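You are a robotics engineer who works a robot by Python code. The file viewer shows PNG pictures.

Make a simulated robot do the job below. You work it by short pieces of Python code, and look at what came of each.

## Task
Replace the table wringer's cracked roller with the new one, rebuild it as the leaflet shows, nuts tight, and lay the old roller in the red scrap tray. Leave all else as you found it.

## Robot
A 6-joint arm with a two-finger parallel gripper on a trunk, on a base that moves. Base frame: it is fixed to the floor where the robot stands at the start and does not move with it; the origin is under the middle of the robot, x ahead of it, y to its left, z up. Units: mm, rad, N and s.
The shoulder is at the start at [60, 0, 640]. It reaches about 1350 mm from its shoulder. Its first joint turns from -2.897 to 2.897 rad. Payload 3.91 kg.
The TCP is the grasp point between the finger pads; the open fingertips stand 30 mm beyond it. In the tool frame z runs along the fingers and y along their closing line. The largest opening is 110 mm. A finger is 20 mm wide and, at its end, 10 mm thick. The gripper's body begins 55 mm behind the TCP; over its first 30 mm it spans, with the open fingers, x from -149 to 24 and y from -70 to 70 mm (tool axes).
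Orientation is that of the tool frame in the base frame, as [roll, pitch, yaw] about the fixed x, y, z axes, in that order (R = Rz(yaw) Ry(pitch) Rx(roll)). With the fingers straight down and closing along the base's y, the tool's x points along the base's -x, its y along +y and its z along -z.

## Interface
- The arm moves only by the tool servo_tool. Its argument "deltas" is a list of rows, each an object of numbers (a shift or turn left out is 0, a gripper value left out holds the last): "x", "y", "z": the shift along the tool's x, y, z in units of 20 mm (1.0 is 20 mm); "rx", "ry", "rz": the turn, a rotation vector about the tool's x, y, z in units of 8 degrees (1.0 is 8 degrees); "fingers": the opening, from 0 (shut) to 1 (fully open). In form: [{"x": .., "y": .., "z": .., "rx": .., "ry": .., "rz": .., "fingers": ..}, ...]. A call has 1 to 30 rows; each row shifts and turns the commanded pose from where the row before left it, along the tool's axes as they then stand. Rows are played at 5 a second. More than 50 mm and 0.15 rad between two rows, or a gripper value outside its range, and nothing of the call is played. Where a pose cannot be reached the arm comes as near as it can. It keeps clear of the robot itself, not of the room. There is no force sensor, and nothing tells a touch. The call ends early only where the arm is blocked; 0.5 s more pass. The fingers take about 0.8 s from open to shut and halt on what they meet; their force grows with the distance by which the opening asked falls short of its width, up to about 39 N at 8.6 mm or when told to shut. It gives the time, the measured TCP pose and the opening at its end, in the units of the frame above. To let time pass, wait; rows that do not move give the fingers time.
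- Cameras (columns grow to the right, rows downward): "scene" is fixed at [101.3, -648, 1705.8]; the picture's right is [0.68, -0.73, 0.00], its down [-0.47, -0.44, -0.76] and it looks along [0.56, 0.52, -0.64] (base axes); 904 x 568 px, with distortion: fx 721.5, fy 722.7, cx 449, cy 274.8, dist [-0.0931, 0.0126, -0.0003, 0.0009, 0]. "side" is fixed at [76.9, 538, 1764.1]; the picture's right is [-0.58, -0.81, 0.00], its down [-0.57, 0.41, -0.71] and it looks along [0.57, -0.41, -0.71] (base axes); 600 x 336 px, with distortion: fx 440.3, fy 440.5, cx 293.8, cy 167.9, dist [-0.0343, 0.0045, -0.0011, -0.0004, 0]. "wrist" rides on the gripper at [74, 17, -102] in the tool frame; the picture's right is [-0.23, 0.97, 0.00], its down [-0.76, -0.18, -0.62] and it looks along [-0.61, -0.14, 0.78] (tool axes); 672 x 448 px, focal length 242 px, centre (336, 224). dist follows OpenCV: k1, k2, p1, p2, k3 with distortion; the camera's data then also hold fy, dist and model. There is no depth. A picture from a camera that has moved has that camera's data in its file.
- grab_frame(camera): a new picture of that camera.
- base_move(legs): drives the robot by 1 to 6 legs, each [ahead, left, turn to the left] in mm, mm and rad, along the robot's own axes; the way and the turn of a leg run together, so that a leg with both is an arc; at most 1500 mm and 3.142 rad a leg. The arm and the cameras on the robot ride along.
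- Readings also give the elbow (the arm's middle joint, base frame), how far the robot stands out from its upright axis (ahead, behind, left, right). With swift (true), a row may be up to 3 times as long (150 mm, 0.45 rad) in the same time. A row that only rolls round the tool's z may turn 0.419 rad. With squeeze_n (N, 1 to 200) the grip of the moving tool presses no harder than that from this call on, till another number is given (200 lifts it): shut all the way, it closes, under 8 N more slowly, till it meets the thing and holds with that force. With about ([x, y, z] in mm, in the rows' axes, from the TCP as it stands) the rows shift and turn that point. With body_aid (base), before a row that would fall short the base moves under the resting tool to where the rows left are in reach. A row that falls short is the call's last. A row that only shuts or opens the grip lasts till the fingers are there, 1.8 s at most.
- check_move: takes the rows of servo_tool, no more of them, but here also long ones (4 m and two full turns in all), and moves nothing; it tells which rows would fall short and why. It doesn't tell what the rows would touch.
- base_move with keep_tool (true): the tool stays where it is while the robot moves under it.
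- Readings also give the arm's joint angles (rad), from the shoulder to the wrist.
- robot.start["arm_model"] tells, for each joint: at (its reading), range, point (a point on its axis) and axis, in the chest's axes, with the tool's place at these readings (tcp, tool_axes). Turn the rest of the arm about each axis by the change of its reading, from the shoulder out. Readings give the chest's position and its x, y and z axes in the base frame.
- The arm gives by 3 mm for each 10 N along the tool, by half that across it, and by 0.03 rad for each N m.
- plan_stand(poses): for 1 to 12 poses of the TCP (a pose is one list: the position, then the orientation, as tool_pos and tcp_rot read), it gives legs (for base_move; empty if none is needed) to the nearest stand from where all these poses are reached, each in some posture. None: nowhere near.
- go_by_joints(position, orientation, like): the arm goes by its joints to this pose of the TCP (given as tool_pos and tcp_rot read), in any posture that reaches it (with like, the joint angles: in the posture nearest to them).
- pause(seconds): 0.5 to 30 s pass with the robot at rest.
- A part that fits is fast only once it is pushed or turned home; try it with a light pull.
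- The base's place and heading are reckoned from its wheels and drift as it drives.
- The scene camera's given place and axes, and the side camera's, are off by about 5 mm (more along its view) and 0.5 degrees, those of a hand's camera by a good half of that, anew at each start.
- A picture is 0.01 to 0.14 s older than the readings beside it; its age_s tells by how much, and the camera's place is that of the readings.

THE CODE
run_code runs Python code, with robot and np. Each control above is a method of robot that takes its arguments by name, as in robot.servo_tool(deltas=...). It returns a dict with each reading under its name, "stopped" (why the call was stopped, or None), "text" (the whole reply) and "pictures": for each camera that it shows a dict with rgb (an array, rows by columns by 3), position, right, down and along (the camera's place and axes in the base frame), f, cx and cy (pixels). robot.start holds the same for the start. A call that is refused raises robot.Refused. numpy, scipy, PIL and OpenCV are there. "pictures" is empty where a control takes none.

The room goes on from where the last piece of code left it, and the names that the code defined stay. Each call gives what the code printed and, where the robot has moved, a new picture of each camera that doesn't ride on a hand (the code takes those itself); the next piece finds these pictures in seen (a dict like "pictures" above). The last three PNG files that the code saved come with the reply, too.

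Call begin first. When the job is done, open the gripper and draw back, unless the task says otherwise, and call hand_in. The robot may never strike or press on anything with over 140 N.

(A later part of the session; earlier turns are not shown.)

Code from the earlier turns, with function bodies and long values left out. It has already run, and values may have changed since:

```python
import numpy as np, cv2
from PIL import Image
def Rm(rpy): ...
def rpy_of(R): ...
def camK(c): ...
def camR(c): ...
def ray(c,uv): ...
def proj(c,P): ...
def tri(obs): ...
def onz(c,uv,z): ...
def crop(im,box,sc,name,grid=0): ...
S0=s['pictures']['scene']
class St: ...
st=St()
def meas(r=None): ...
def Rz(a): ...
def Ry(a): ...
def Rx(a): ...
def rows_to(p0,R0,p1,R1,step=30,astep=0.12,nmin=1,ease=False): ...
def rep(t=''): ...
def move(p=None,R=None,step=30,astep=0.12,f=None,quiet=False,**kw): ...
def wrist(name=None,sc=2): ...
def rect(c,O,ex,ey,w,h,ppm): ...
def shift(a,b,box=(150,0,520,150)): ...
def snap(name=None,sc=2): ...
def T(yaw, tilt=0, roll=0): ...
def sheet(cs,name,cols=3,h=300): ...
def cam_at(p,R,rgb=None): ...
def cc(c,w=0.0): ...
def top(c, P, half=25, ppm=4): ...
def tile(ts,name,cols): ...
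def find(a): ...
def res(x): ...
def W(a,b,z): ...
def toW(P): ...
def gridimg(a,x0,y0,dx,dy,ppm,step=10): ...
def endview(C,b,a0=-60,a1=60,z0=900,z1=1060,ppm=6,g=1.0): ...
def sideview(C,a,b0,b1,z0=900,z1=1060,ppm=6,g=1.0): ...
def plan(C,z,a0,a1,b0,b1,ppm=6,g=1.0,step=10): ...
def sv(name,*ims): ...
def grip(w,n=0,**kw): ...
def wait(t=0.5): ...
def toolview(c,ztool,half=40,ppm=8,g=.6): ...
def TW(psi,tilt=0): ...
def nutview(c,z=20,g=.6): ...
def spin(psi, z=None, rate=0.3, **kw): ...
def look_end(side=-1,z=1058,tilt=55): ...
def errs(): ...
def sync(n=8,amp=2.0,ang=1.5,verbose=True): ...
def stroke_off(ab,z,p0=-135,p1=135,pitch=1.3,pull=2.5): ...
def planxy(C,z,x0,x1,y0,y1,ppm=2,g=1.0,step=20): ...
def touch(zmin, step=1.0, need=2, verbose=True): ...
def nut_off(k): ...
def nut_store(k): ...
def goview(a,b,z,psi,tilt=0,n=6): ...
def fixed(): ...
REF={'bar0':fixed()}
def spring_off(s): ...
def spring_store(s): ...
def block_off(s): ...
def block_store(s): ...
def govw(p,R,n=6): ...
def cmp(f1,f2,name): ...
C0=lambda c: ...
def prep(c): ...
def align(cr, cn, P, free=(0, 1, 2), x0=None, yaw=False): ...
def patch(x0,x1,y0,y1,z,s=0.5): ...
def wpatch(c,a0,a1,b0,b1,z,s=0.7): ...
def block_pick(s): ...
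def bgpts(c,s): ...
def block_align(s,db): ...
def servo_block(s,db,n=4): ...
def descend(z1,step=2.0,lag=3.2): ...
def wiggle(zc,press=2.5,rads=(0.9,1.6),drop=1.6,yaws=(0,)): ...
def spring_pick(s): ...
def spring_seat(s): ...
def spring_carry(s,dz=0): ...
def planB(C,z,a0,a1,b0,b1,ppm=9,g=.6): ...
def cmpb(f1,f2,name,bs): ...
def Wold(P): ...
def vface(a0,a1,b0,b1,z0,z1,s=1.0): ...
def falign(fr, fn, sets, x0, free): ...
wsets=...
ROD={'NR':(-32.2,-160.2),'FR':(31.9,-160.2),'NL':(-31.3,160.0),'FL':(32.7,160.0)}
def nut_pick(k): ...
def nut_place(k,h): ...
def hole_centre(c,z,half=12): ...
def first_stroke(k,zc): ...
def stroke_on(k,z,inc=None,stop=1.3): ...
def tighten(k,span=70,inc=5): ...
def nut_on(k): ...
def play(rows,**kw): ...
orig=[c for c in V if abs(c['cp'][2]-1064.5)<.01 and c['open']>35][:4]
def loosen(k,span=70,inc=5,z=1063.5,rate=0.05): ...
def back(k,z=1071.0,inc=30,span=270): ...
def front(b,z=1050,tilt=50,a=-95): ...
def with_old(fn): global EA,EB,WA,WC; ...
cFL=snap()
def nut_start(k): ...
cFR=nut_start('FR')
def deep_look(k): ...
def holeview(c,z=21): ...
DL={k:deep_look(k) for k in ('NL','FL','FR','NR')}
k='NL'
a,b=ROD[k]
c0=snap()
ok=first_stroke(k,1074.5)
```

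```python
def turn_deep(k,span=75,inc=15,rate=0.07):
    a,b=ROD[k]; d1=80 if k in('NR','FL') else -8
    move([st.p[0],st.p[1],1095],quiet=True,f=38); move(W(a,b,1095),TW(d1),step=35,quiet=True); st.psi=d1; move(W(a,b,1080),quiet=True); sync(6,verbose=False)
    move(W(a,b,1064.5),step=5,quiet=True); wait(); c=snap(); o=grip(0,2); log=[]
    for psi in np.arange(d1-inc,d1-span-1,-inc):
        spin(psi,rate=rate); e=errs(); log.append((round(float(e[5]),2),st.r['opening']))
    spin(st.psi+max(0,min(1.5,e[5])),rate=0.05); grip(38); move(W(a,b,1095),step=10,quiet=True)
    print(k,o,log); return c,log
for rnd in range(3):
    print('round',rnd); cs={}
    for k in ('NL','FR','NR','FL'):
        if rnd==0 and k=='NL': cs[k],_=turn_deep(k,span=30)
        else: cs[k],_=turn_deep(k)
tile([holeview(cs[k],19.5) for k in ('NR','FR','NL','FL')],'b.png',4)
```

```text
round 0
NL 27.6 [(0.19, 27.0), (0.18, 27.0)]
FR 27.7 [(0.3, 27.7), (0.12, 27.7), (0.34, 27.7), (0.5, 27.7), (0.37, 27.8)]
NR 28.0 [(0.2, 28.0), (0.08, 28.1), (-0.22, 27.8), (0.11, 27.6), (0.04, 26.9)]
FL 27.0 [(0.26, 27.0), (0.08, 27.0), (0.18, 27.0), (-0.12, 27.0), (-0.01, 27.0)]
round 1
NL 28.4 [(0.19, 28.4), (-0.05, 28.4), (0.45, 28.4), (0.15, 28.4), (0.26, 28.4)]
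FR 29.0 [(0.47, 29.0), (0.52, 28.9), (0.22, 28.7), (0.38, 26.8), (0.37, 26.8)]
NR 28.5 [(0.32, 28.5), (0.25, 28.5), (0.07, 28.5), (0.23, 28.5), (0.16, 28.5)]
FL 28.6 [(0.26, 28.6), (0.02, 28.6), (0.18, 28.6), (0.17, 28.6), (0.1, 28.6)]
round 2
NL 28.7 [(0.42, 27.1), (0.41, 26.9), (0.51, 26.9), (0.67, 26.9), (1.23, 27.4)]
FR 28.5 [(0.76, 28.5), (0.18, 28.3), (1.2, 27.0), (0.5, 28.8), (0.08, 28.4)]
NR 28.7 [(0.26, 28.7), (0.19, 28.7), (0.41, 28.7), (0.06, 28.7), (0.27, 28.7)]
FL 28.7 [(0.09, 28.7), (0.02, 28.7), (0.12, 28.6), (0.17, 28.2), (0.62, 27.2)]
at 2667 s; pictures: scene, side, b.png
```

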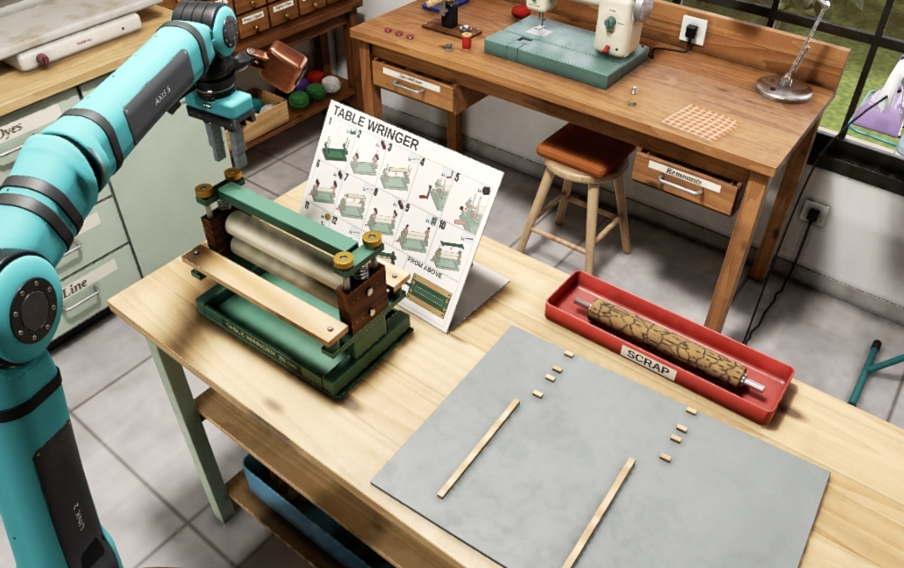

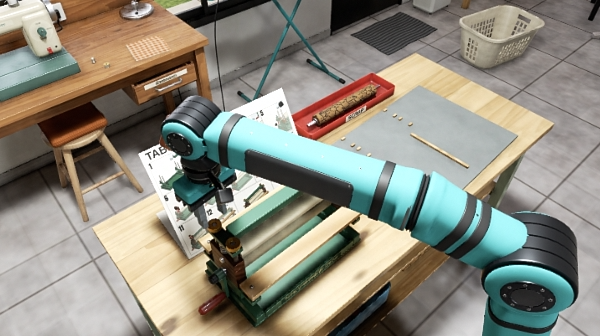

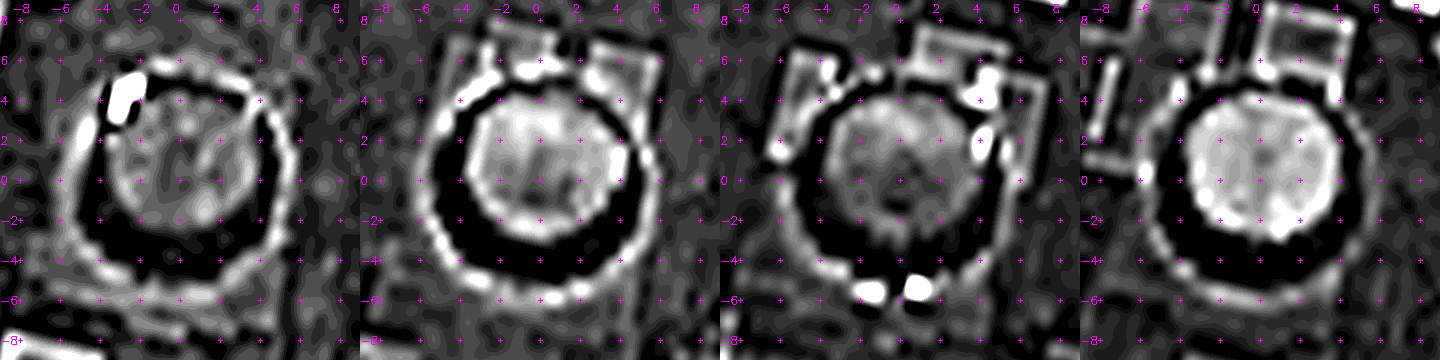

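```python
def is_tight(log): return max(l[0] for l in log)>0.95 and max(l[1] for l in log)-min(l[1] for l in log)>1.2
done={'NR':False,'FL':False}
for rnd in range(4):
    for k in ('FL','NR'):
        if not done[k]:
            cs[k],log=turn_deep(k,span=70,inc=7,rate=0.05); done[k]=is_tight(log[-8:])
    print(done)
    if all(done.values()): break
```

```text
FL 28.5 [(0.51, 28.5), (0.69, 28.7), (0.53, 28.7), (0.26, 28.7), (0.78, 28.7), (0.62, 28.7), (0.8, 28.7), (0.75, 28.7), (0.82, 28.7), (0.83, 28.7)]
NR 26.9 [(0.23, 26.9), (0.69, 26.9), (0.48, 26.9), (0.6, 26.9), (0.55, 26.9), (0.62, 26.9), (0.57, 26.9), (0.75, 26.9), (0.88, 26.9), (0.89, 26.9)]
{'NR': False, 'FL': False}
FL 28.1 [(0.28, 27.3), (1.04, 27.0), (0.99, 27.0), (1.17, 27.0), (1.35, 27.1), (1.54, 27.1), (1.78, 27.1), (1.33, 27.2), (1.22, 27.9), (1.17, 28.5)]
NR 28.8 [(0.57, 28.7), (0.06, 28.1), (-0.27, 26.9), (0.83, 26.8), (0.95, 26.8), (1.08, 26.8), (0.86, 26.8), (0.98, 27.1), (1.05, 27.1), (1.17, 27.1)]
{'NR': False, 'FL': True}
NR 29.0 [(0.51, 28.4), (0.12, 28.0), (0.42, 27.0), (1.11, 26.7), (1.24, 26.7), (1.65, 26.7), (1.43, 26.7), (1.15, 27.9), (1.05, 28.6), (1.0, 28.8)]
{'NR': True, 'FL': True}
at 2779 s; pictures: scene, side
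```

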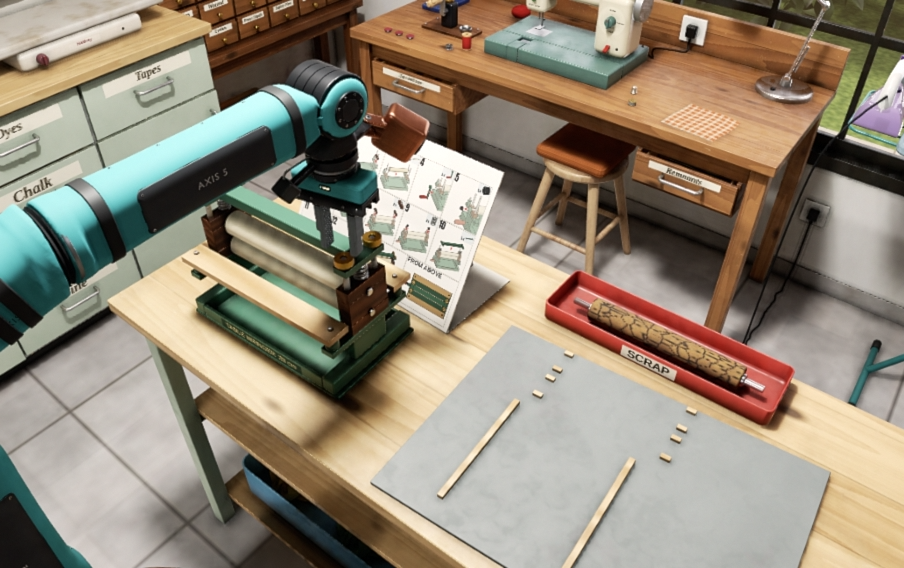

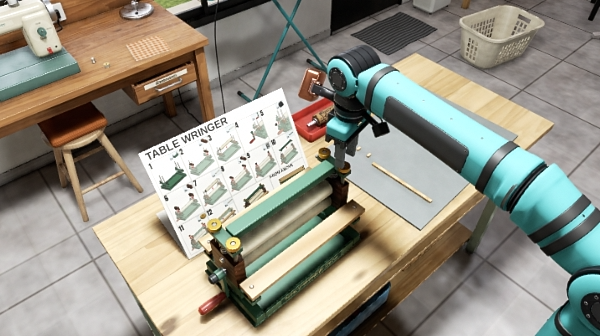

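```python
for k in ('FR','NL','FL','NR'):
    cs[k],log=turn_deep(k,span=56,inc=7,rate=0.05)
tile([holeview(cs[k],19.5) for k in ('NR','FR','NL','FL')],'b.png',4)
move([st.p[0],st.p[1],1135],step=15,quiet=True); grip(104); move(W(0,-180,1135),TW(90),quiet=True); sync(6)
cr4=look_end(-1,1040,60)
sv('c.png',endview(cc(cr4,.3),-172.5,-55,55,z0=955,z1=1055,ppm=11,g=.55))
```

```text
FR 27.2 [(1.18, 28.3), (0.73, 28.7), (0.4, 28.8), (0.01, 28.6), (0.25, 27.6), (0.43, 27.1), (1.19, 27.7), (0.91, 28.4)]
NL 28.7 [(0.61, 28.7), (0.33, 28.1), (0.23, 27.0), (1.44, 27.3), (0.99, 28.0), (0.77, 28.7), (0.55, 28.8), (0.39, 28.5)]
FL 28.3 [(-0.23, 27.4), (1.27, 27.0), (1.05, 28.3), (1.0, 28.7), (0.78, 29.1), (0.56, 28.6), (0.34, 28.1), (0.47, 27.4)]
NR 27.3 [(1.2, 27.2), (1.09, 28.2), (0.82, 28.9), (0.71, 29.0), (0.49, 28.3), (0.05, 27.6), (0.63, 27.0), (1.21, 27.7)]
sync [-0.03 -0.23 -0.13  0.    0.05 -0.02] sd [0.51 0.72 0.61 0.14 0.13 0.16]
 t 2871.7 pos [ 635.8  -28.  1041.4] rpy [-3.139, 1.045, -1.447] open 103.5 err [-0.08 -1.21  1.4 ] aerr [-0.12 -0.09 -0.06] j [0.33, 0.065, 0.0, 1.74, 0.935, 1.822, -2.016]
at 2876 s; pictures: scene, side, b.png, c.png
```

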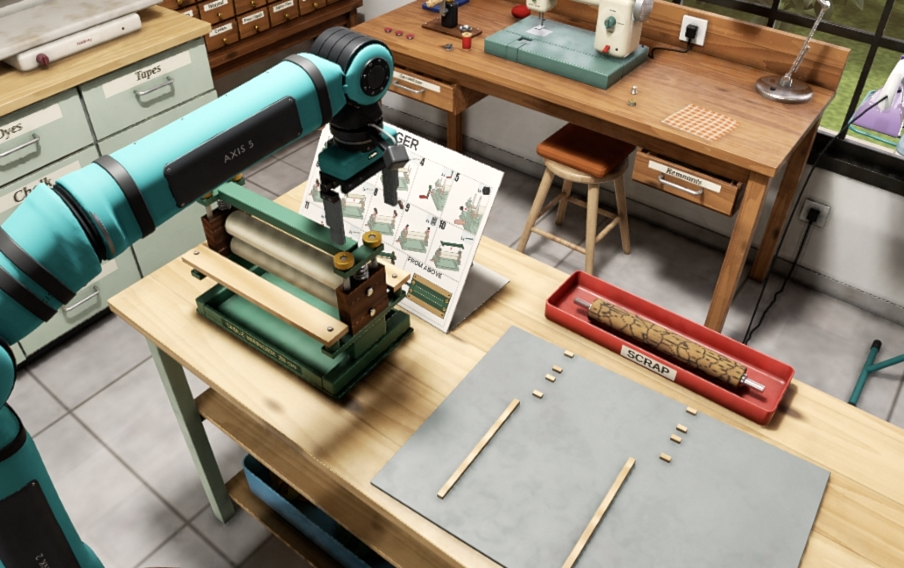

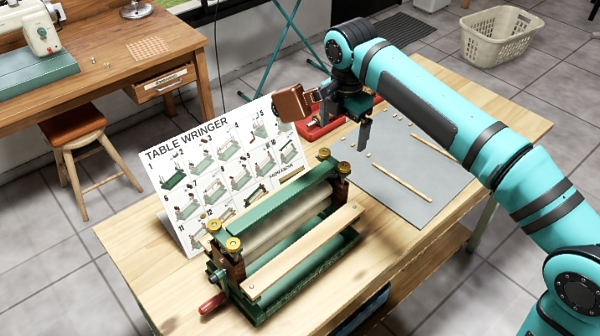

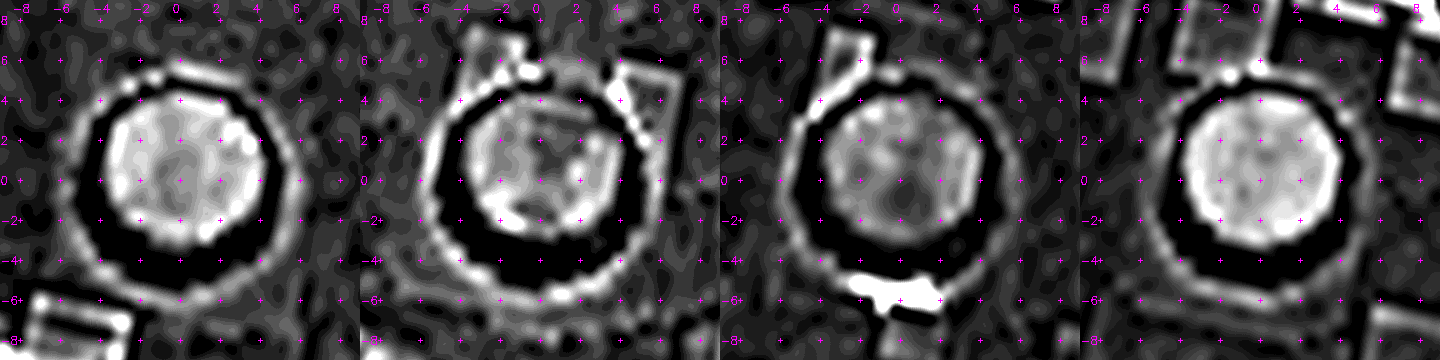

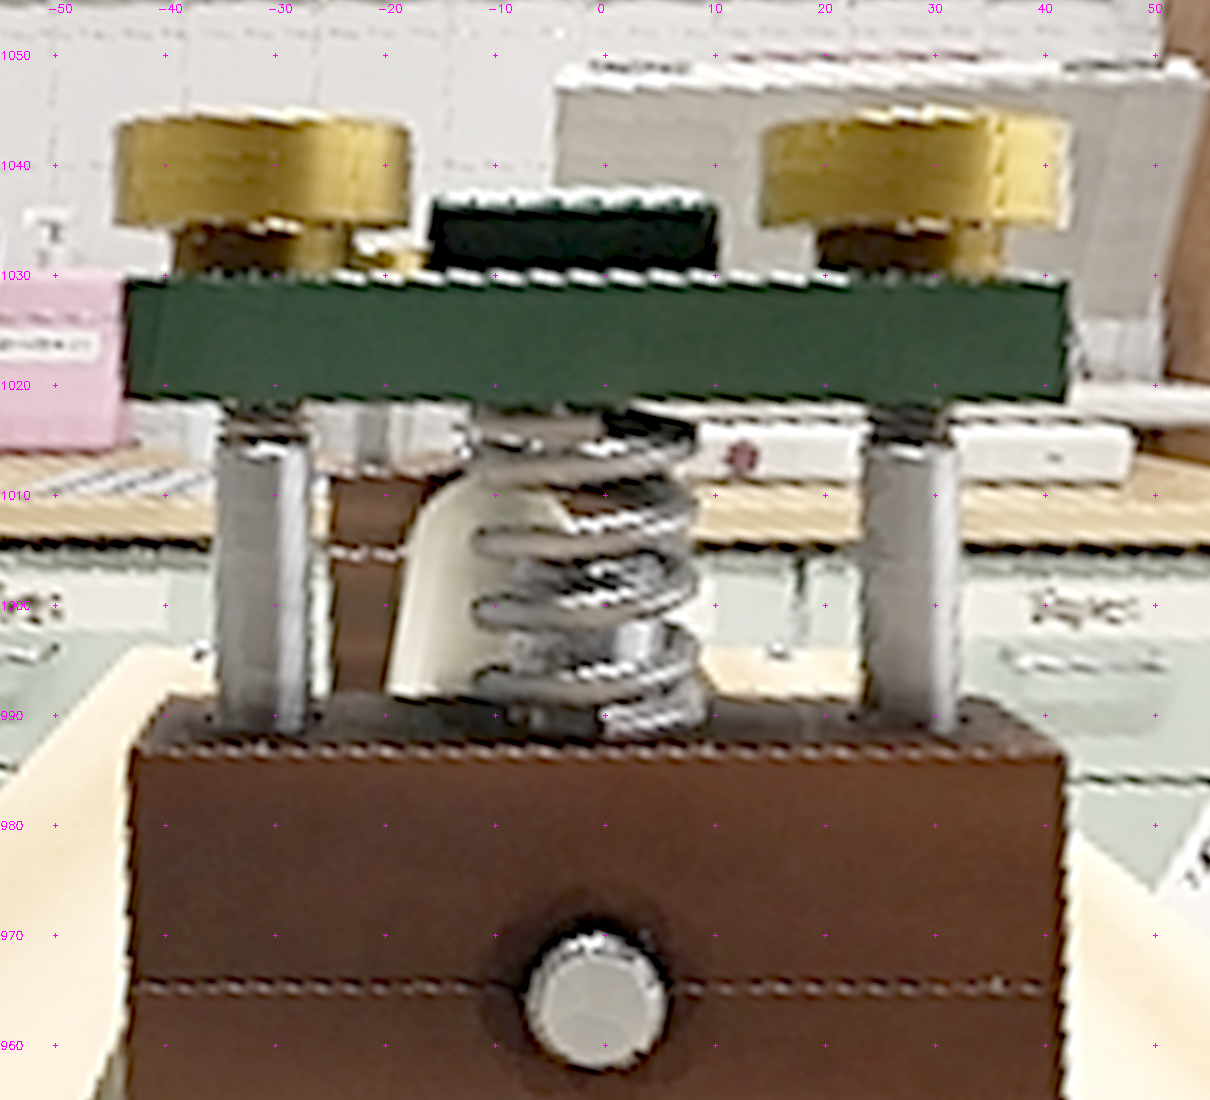

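```python
move(W(0,-100,1140),TW(0),quiet=True); st.psi=0
cl=front(150,1060,50)
sv('a.png',sideview(cc(cl,.3),-32,100,230,z0=890,z1=1060,ppm=6,g=.6))
move([480,330,1200],T(0),quiet=True,f=110); move([297,515,1200],T(0),quiet=True); wait(2); rep()
fE=fixed()
sv('b.png',crop(S0['rgb'],(170,90,520,420),2.2,None),crop(fE['scene']['rgb'],(170,90,520,420),2.2,None))
d=np.abs(cv2.GaussianBlur(S0['rgb'],(0,0),1).astype(int)-cv2.GaussianBlur(fE['scene']['rgb'],(0,0),1).astype(int)).max(2)
Image.fromarray(np.clip(d*3,0,255).astype('u1')).save('c.png')
print(falign(REF['bar1074'],fE,wsets[:2],[0.6,22.5,0,5.6,0],[0,1,3]))
```

```text
every row is in reach
 t 2884.0 pos [ 497.7  323.4 1058.1] rpy [3.141, 0.874, -3.015] open 103.5 err [ 0.73 -0.46 -1.9 ] aerr [ 0.03 -0.07  0.26] j [-0.824, -0.309, 0.0, 2.016, -0.726, 0.836, 1.03]
 t 2891.5 pos [ 296.9  515.8 1198.7] rpy [-3.138, 0.001, 3.141] open 109.7 err [-0.1  0.8 -1.3] aerr [-0.21 -0.06 -0.03] j [-1.145, -0.005, 0.0, 1.34, -0.005, 1.806, 1.143]
(array([ 0.46, 22.9 ,  0.  ,  5.63,  0.  ]), array([0.94, 0.95], dtype=float32))
at 2891 s; pictures: scene, side, a.png, b.png, c.png
```

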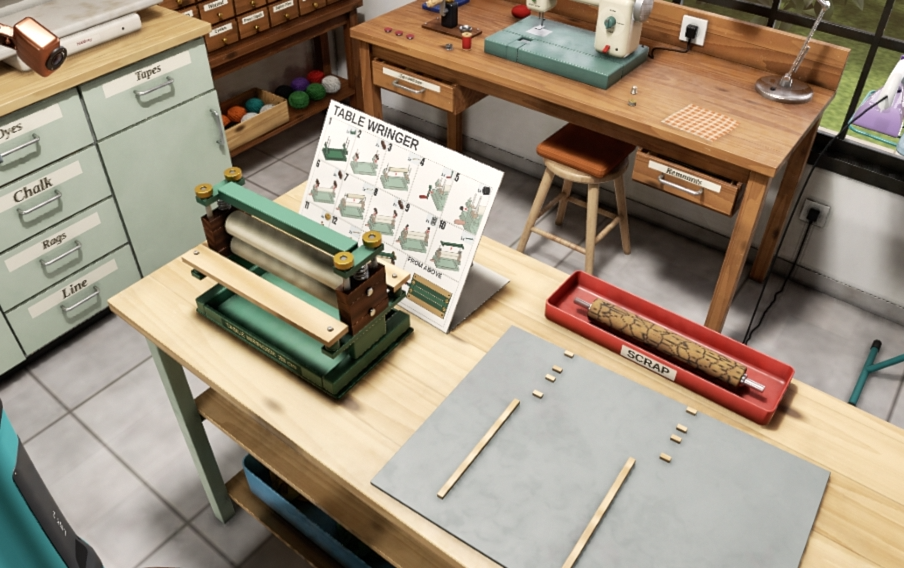

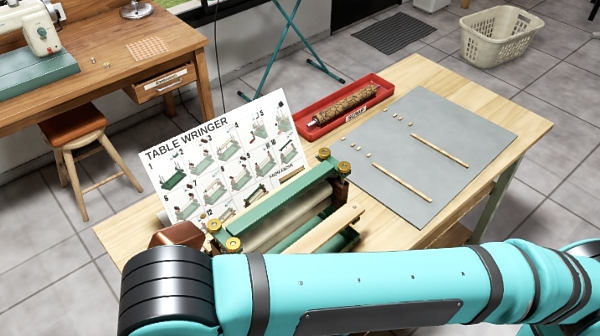

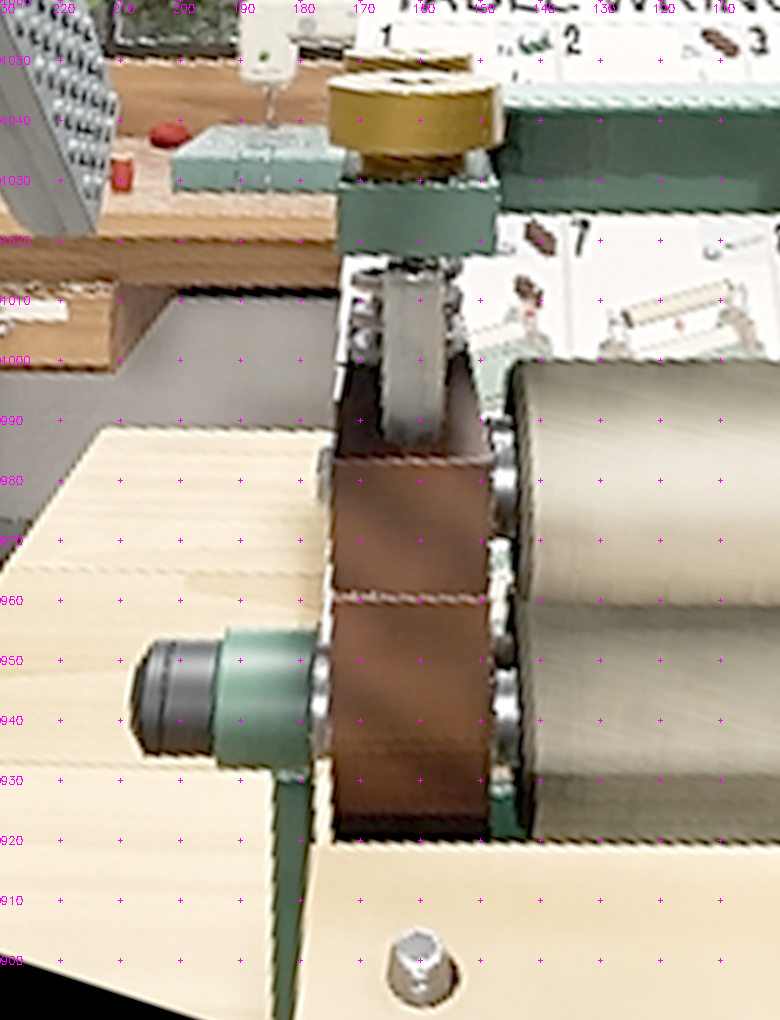

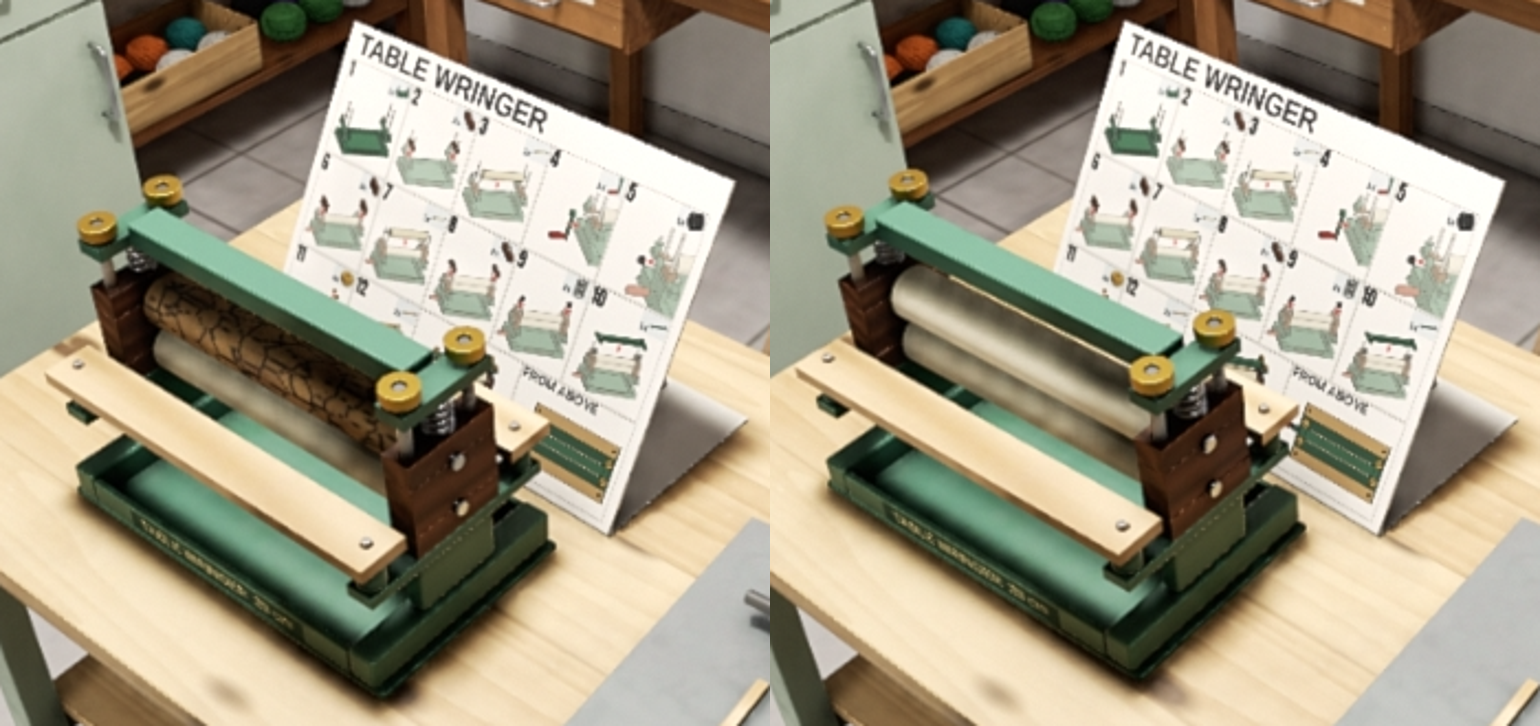

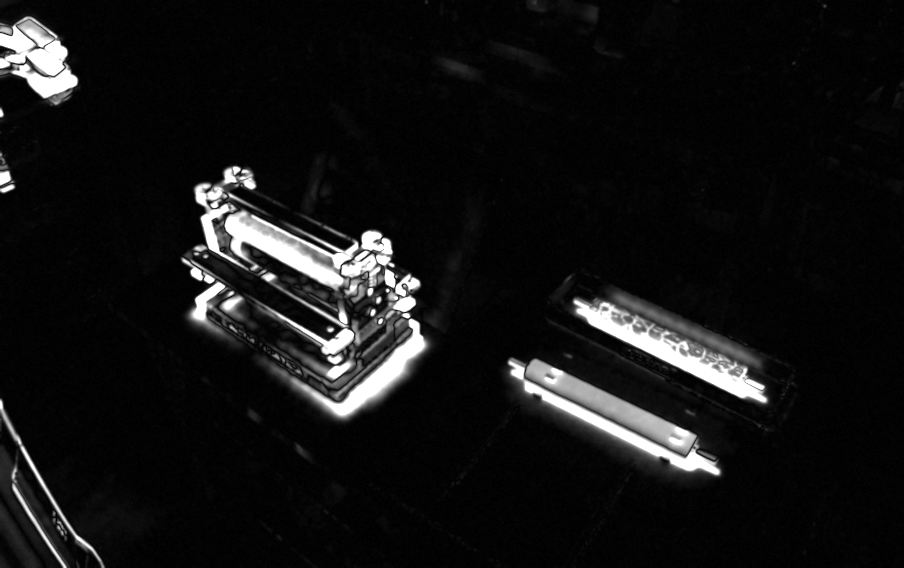

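Request:
hand_in()

```text
Handed in.
```

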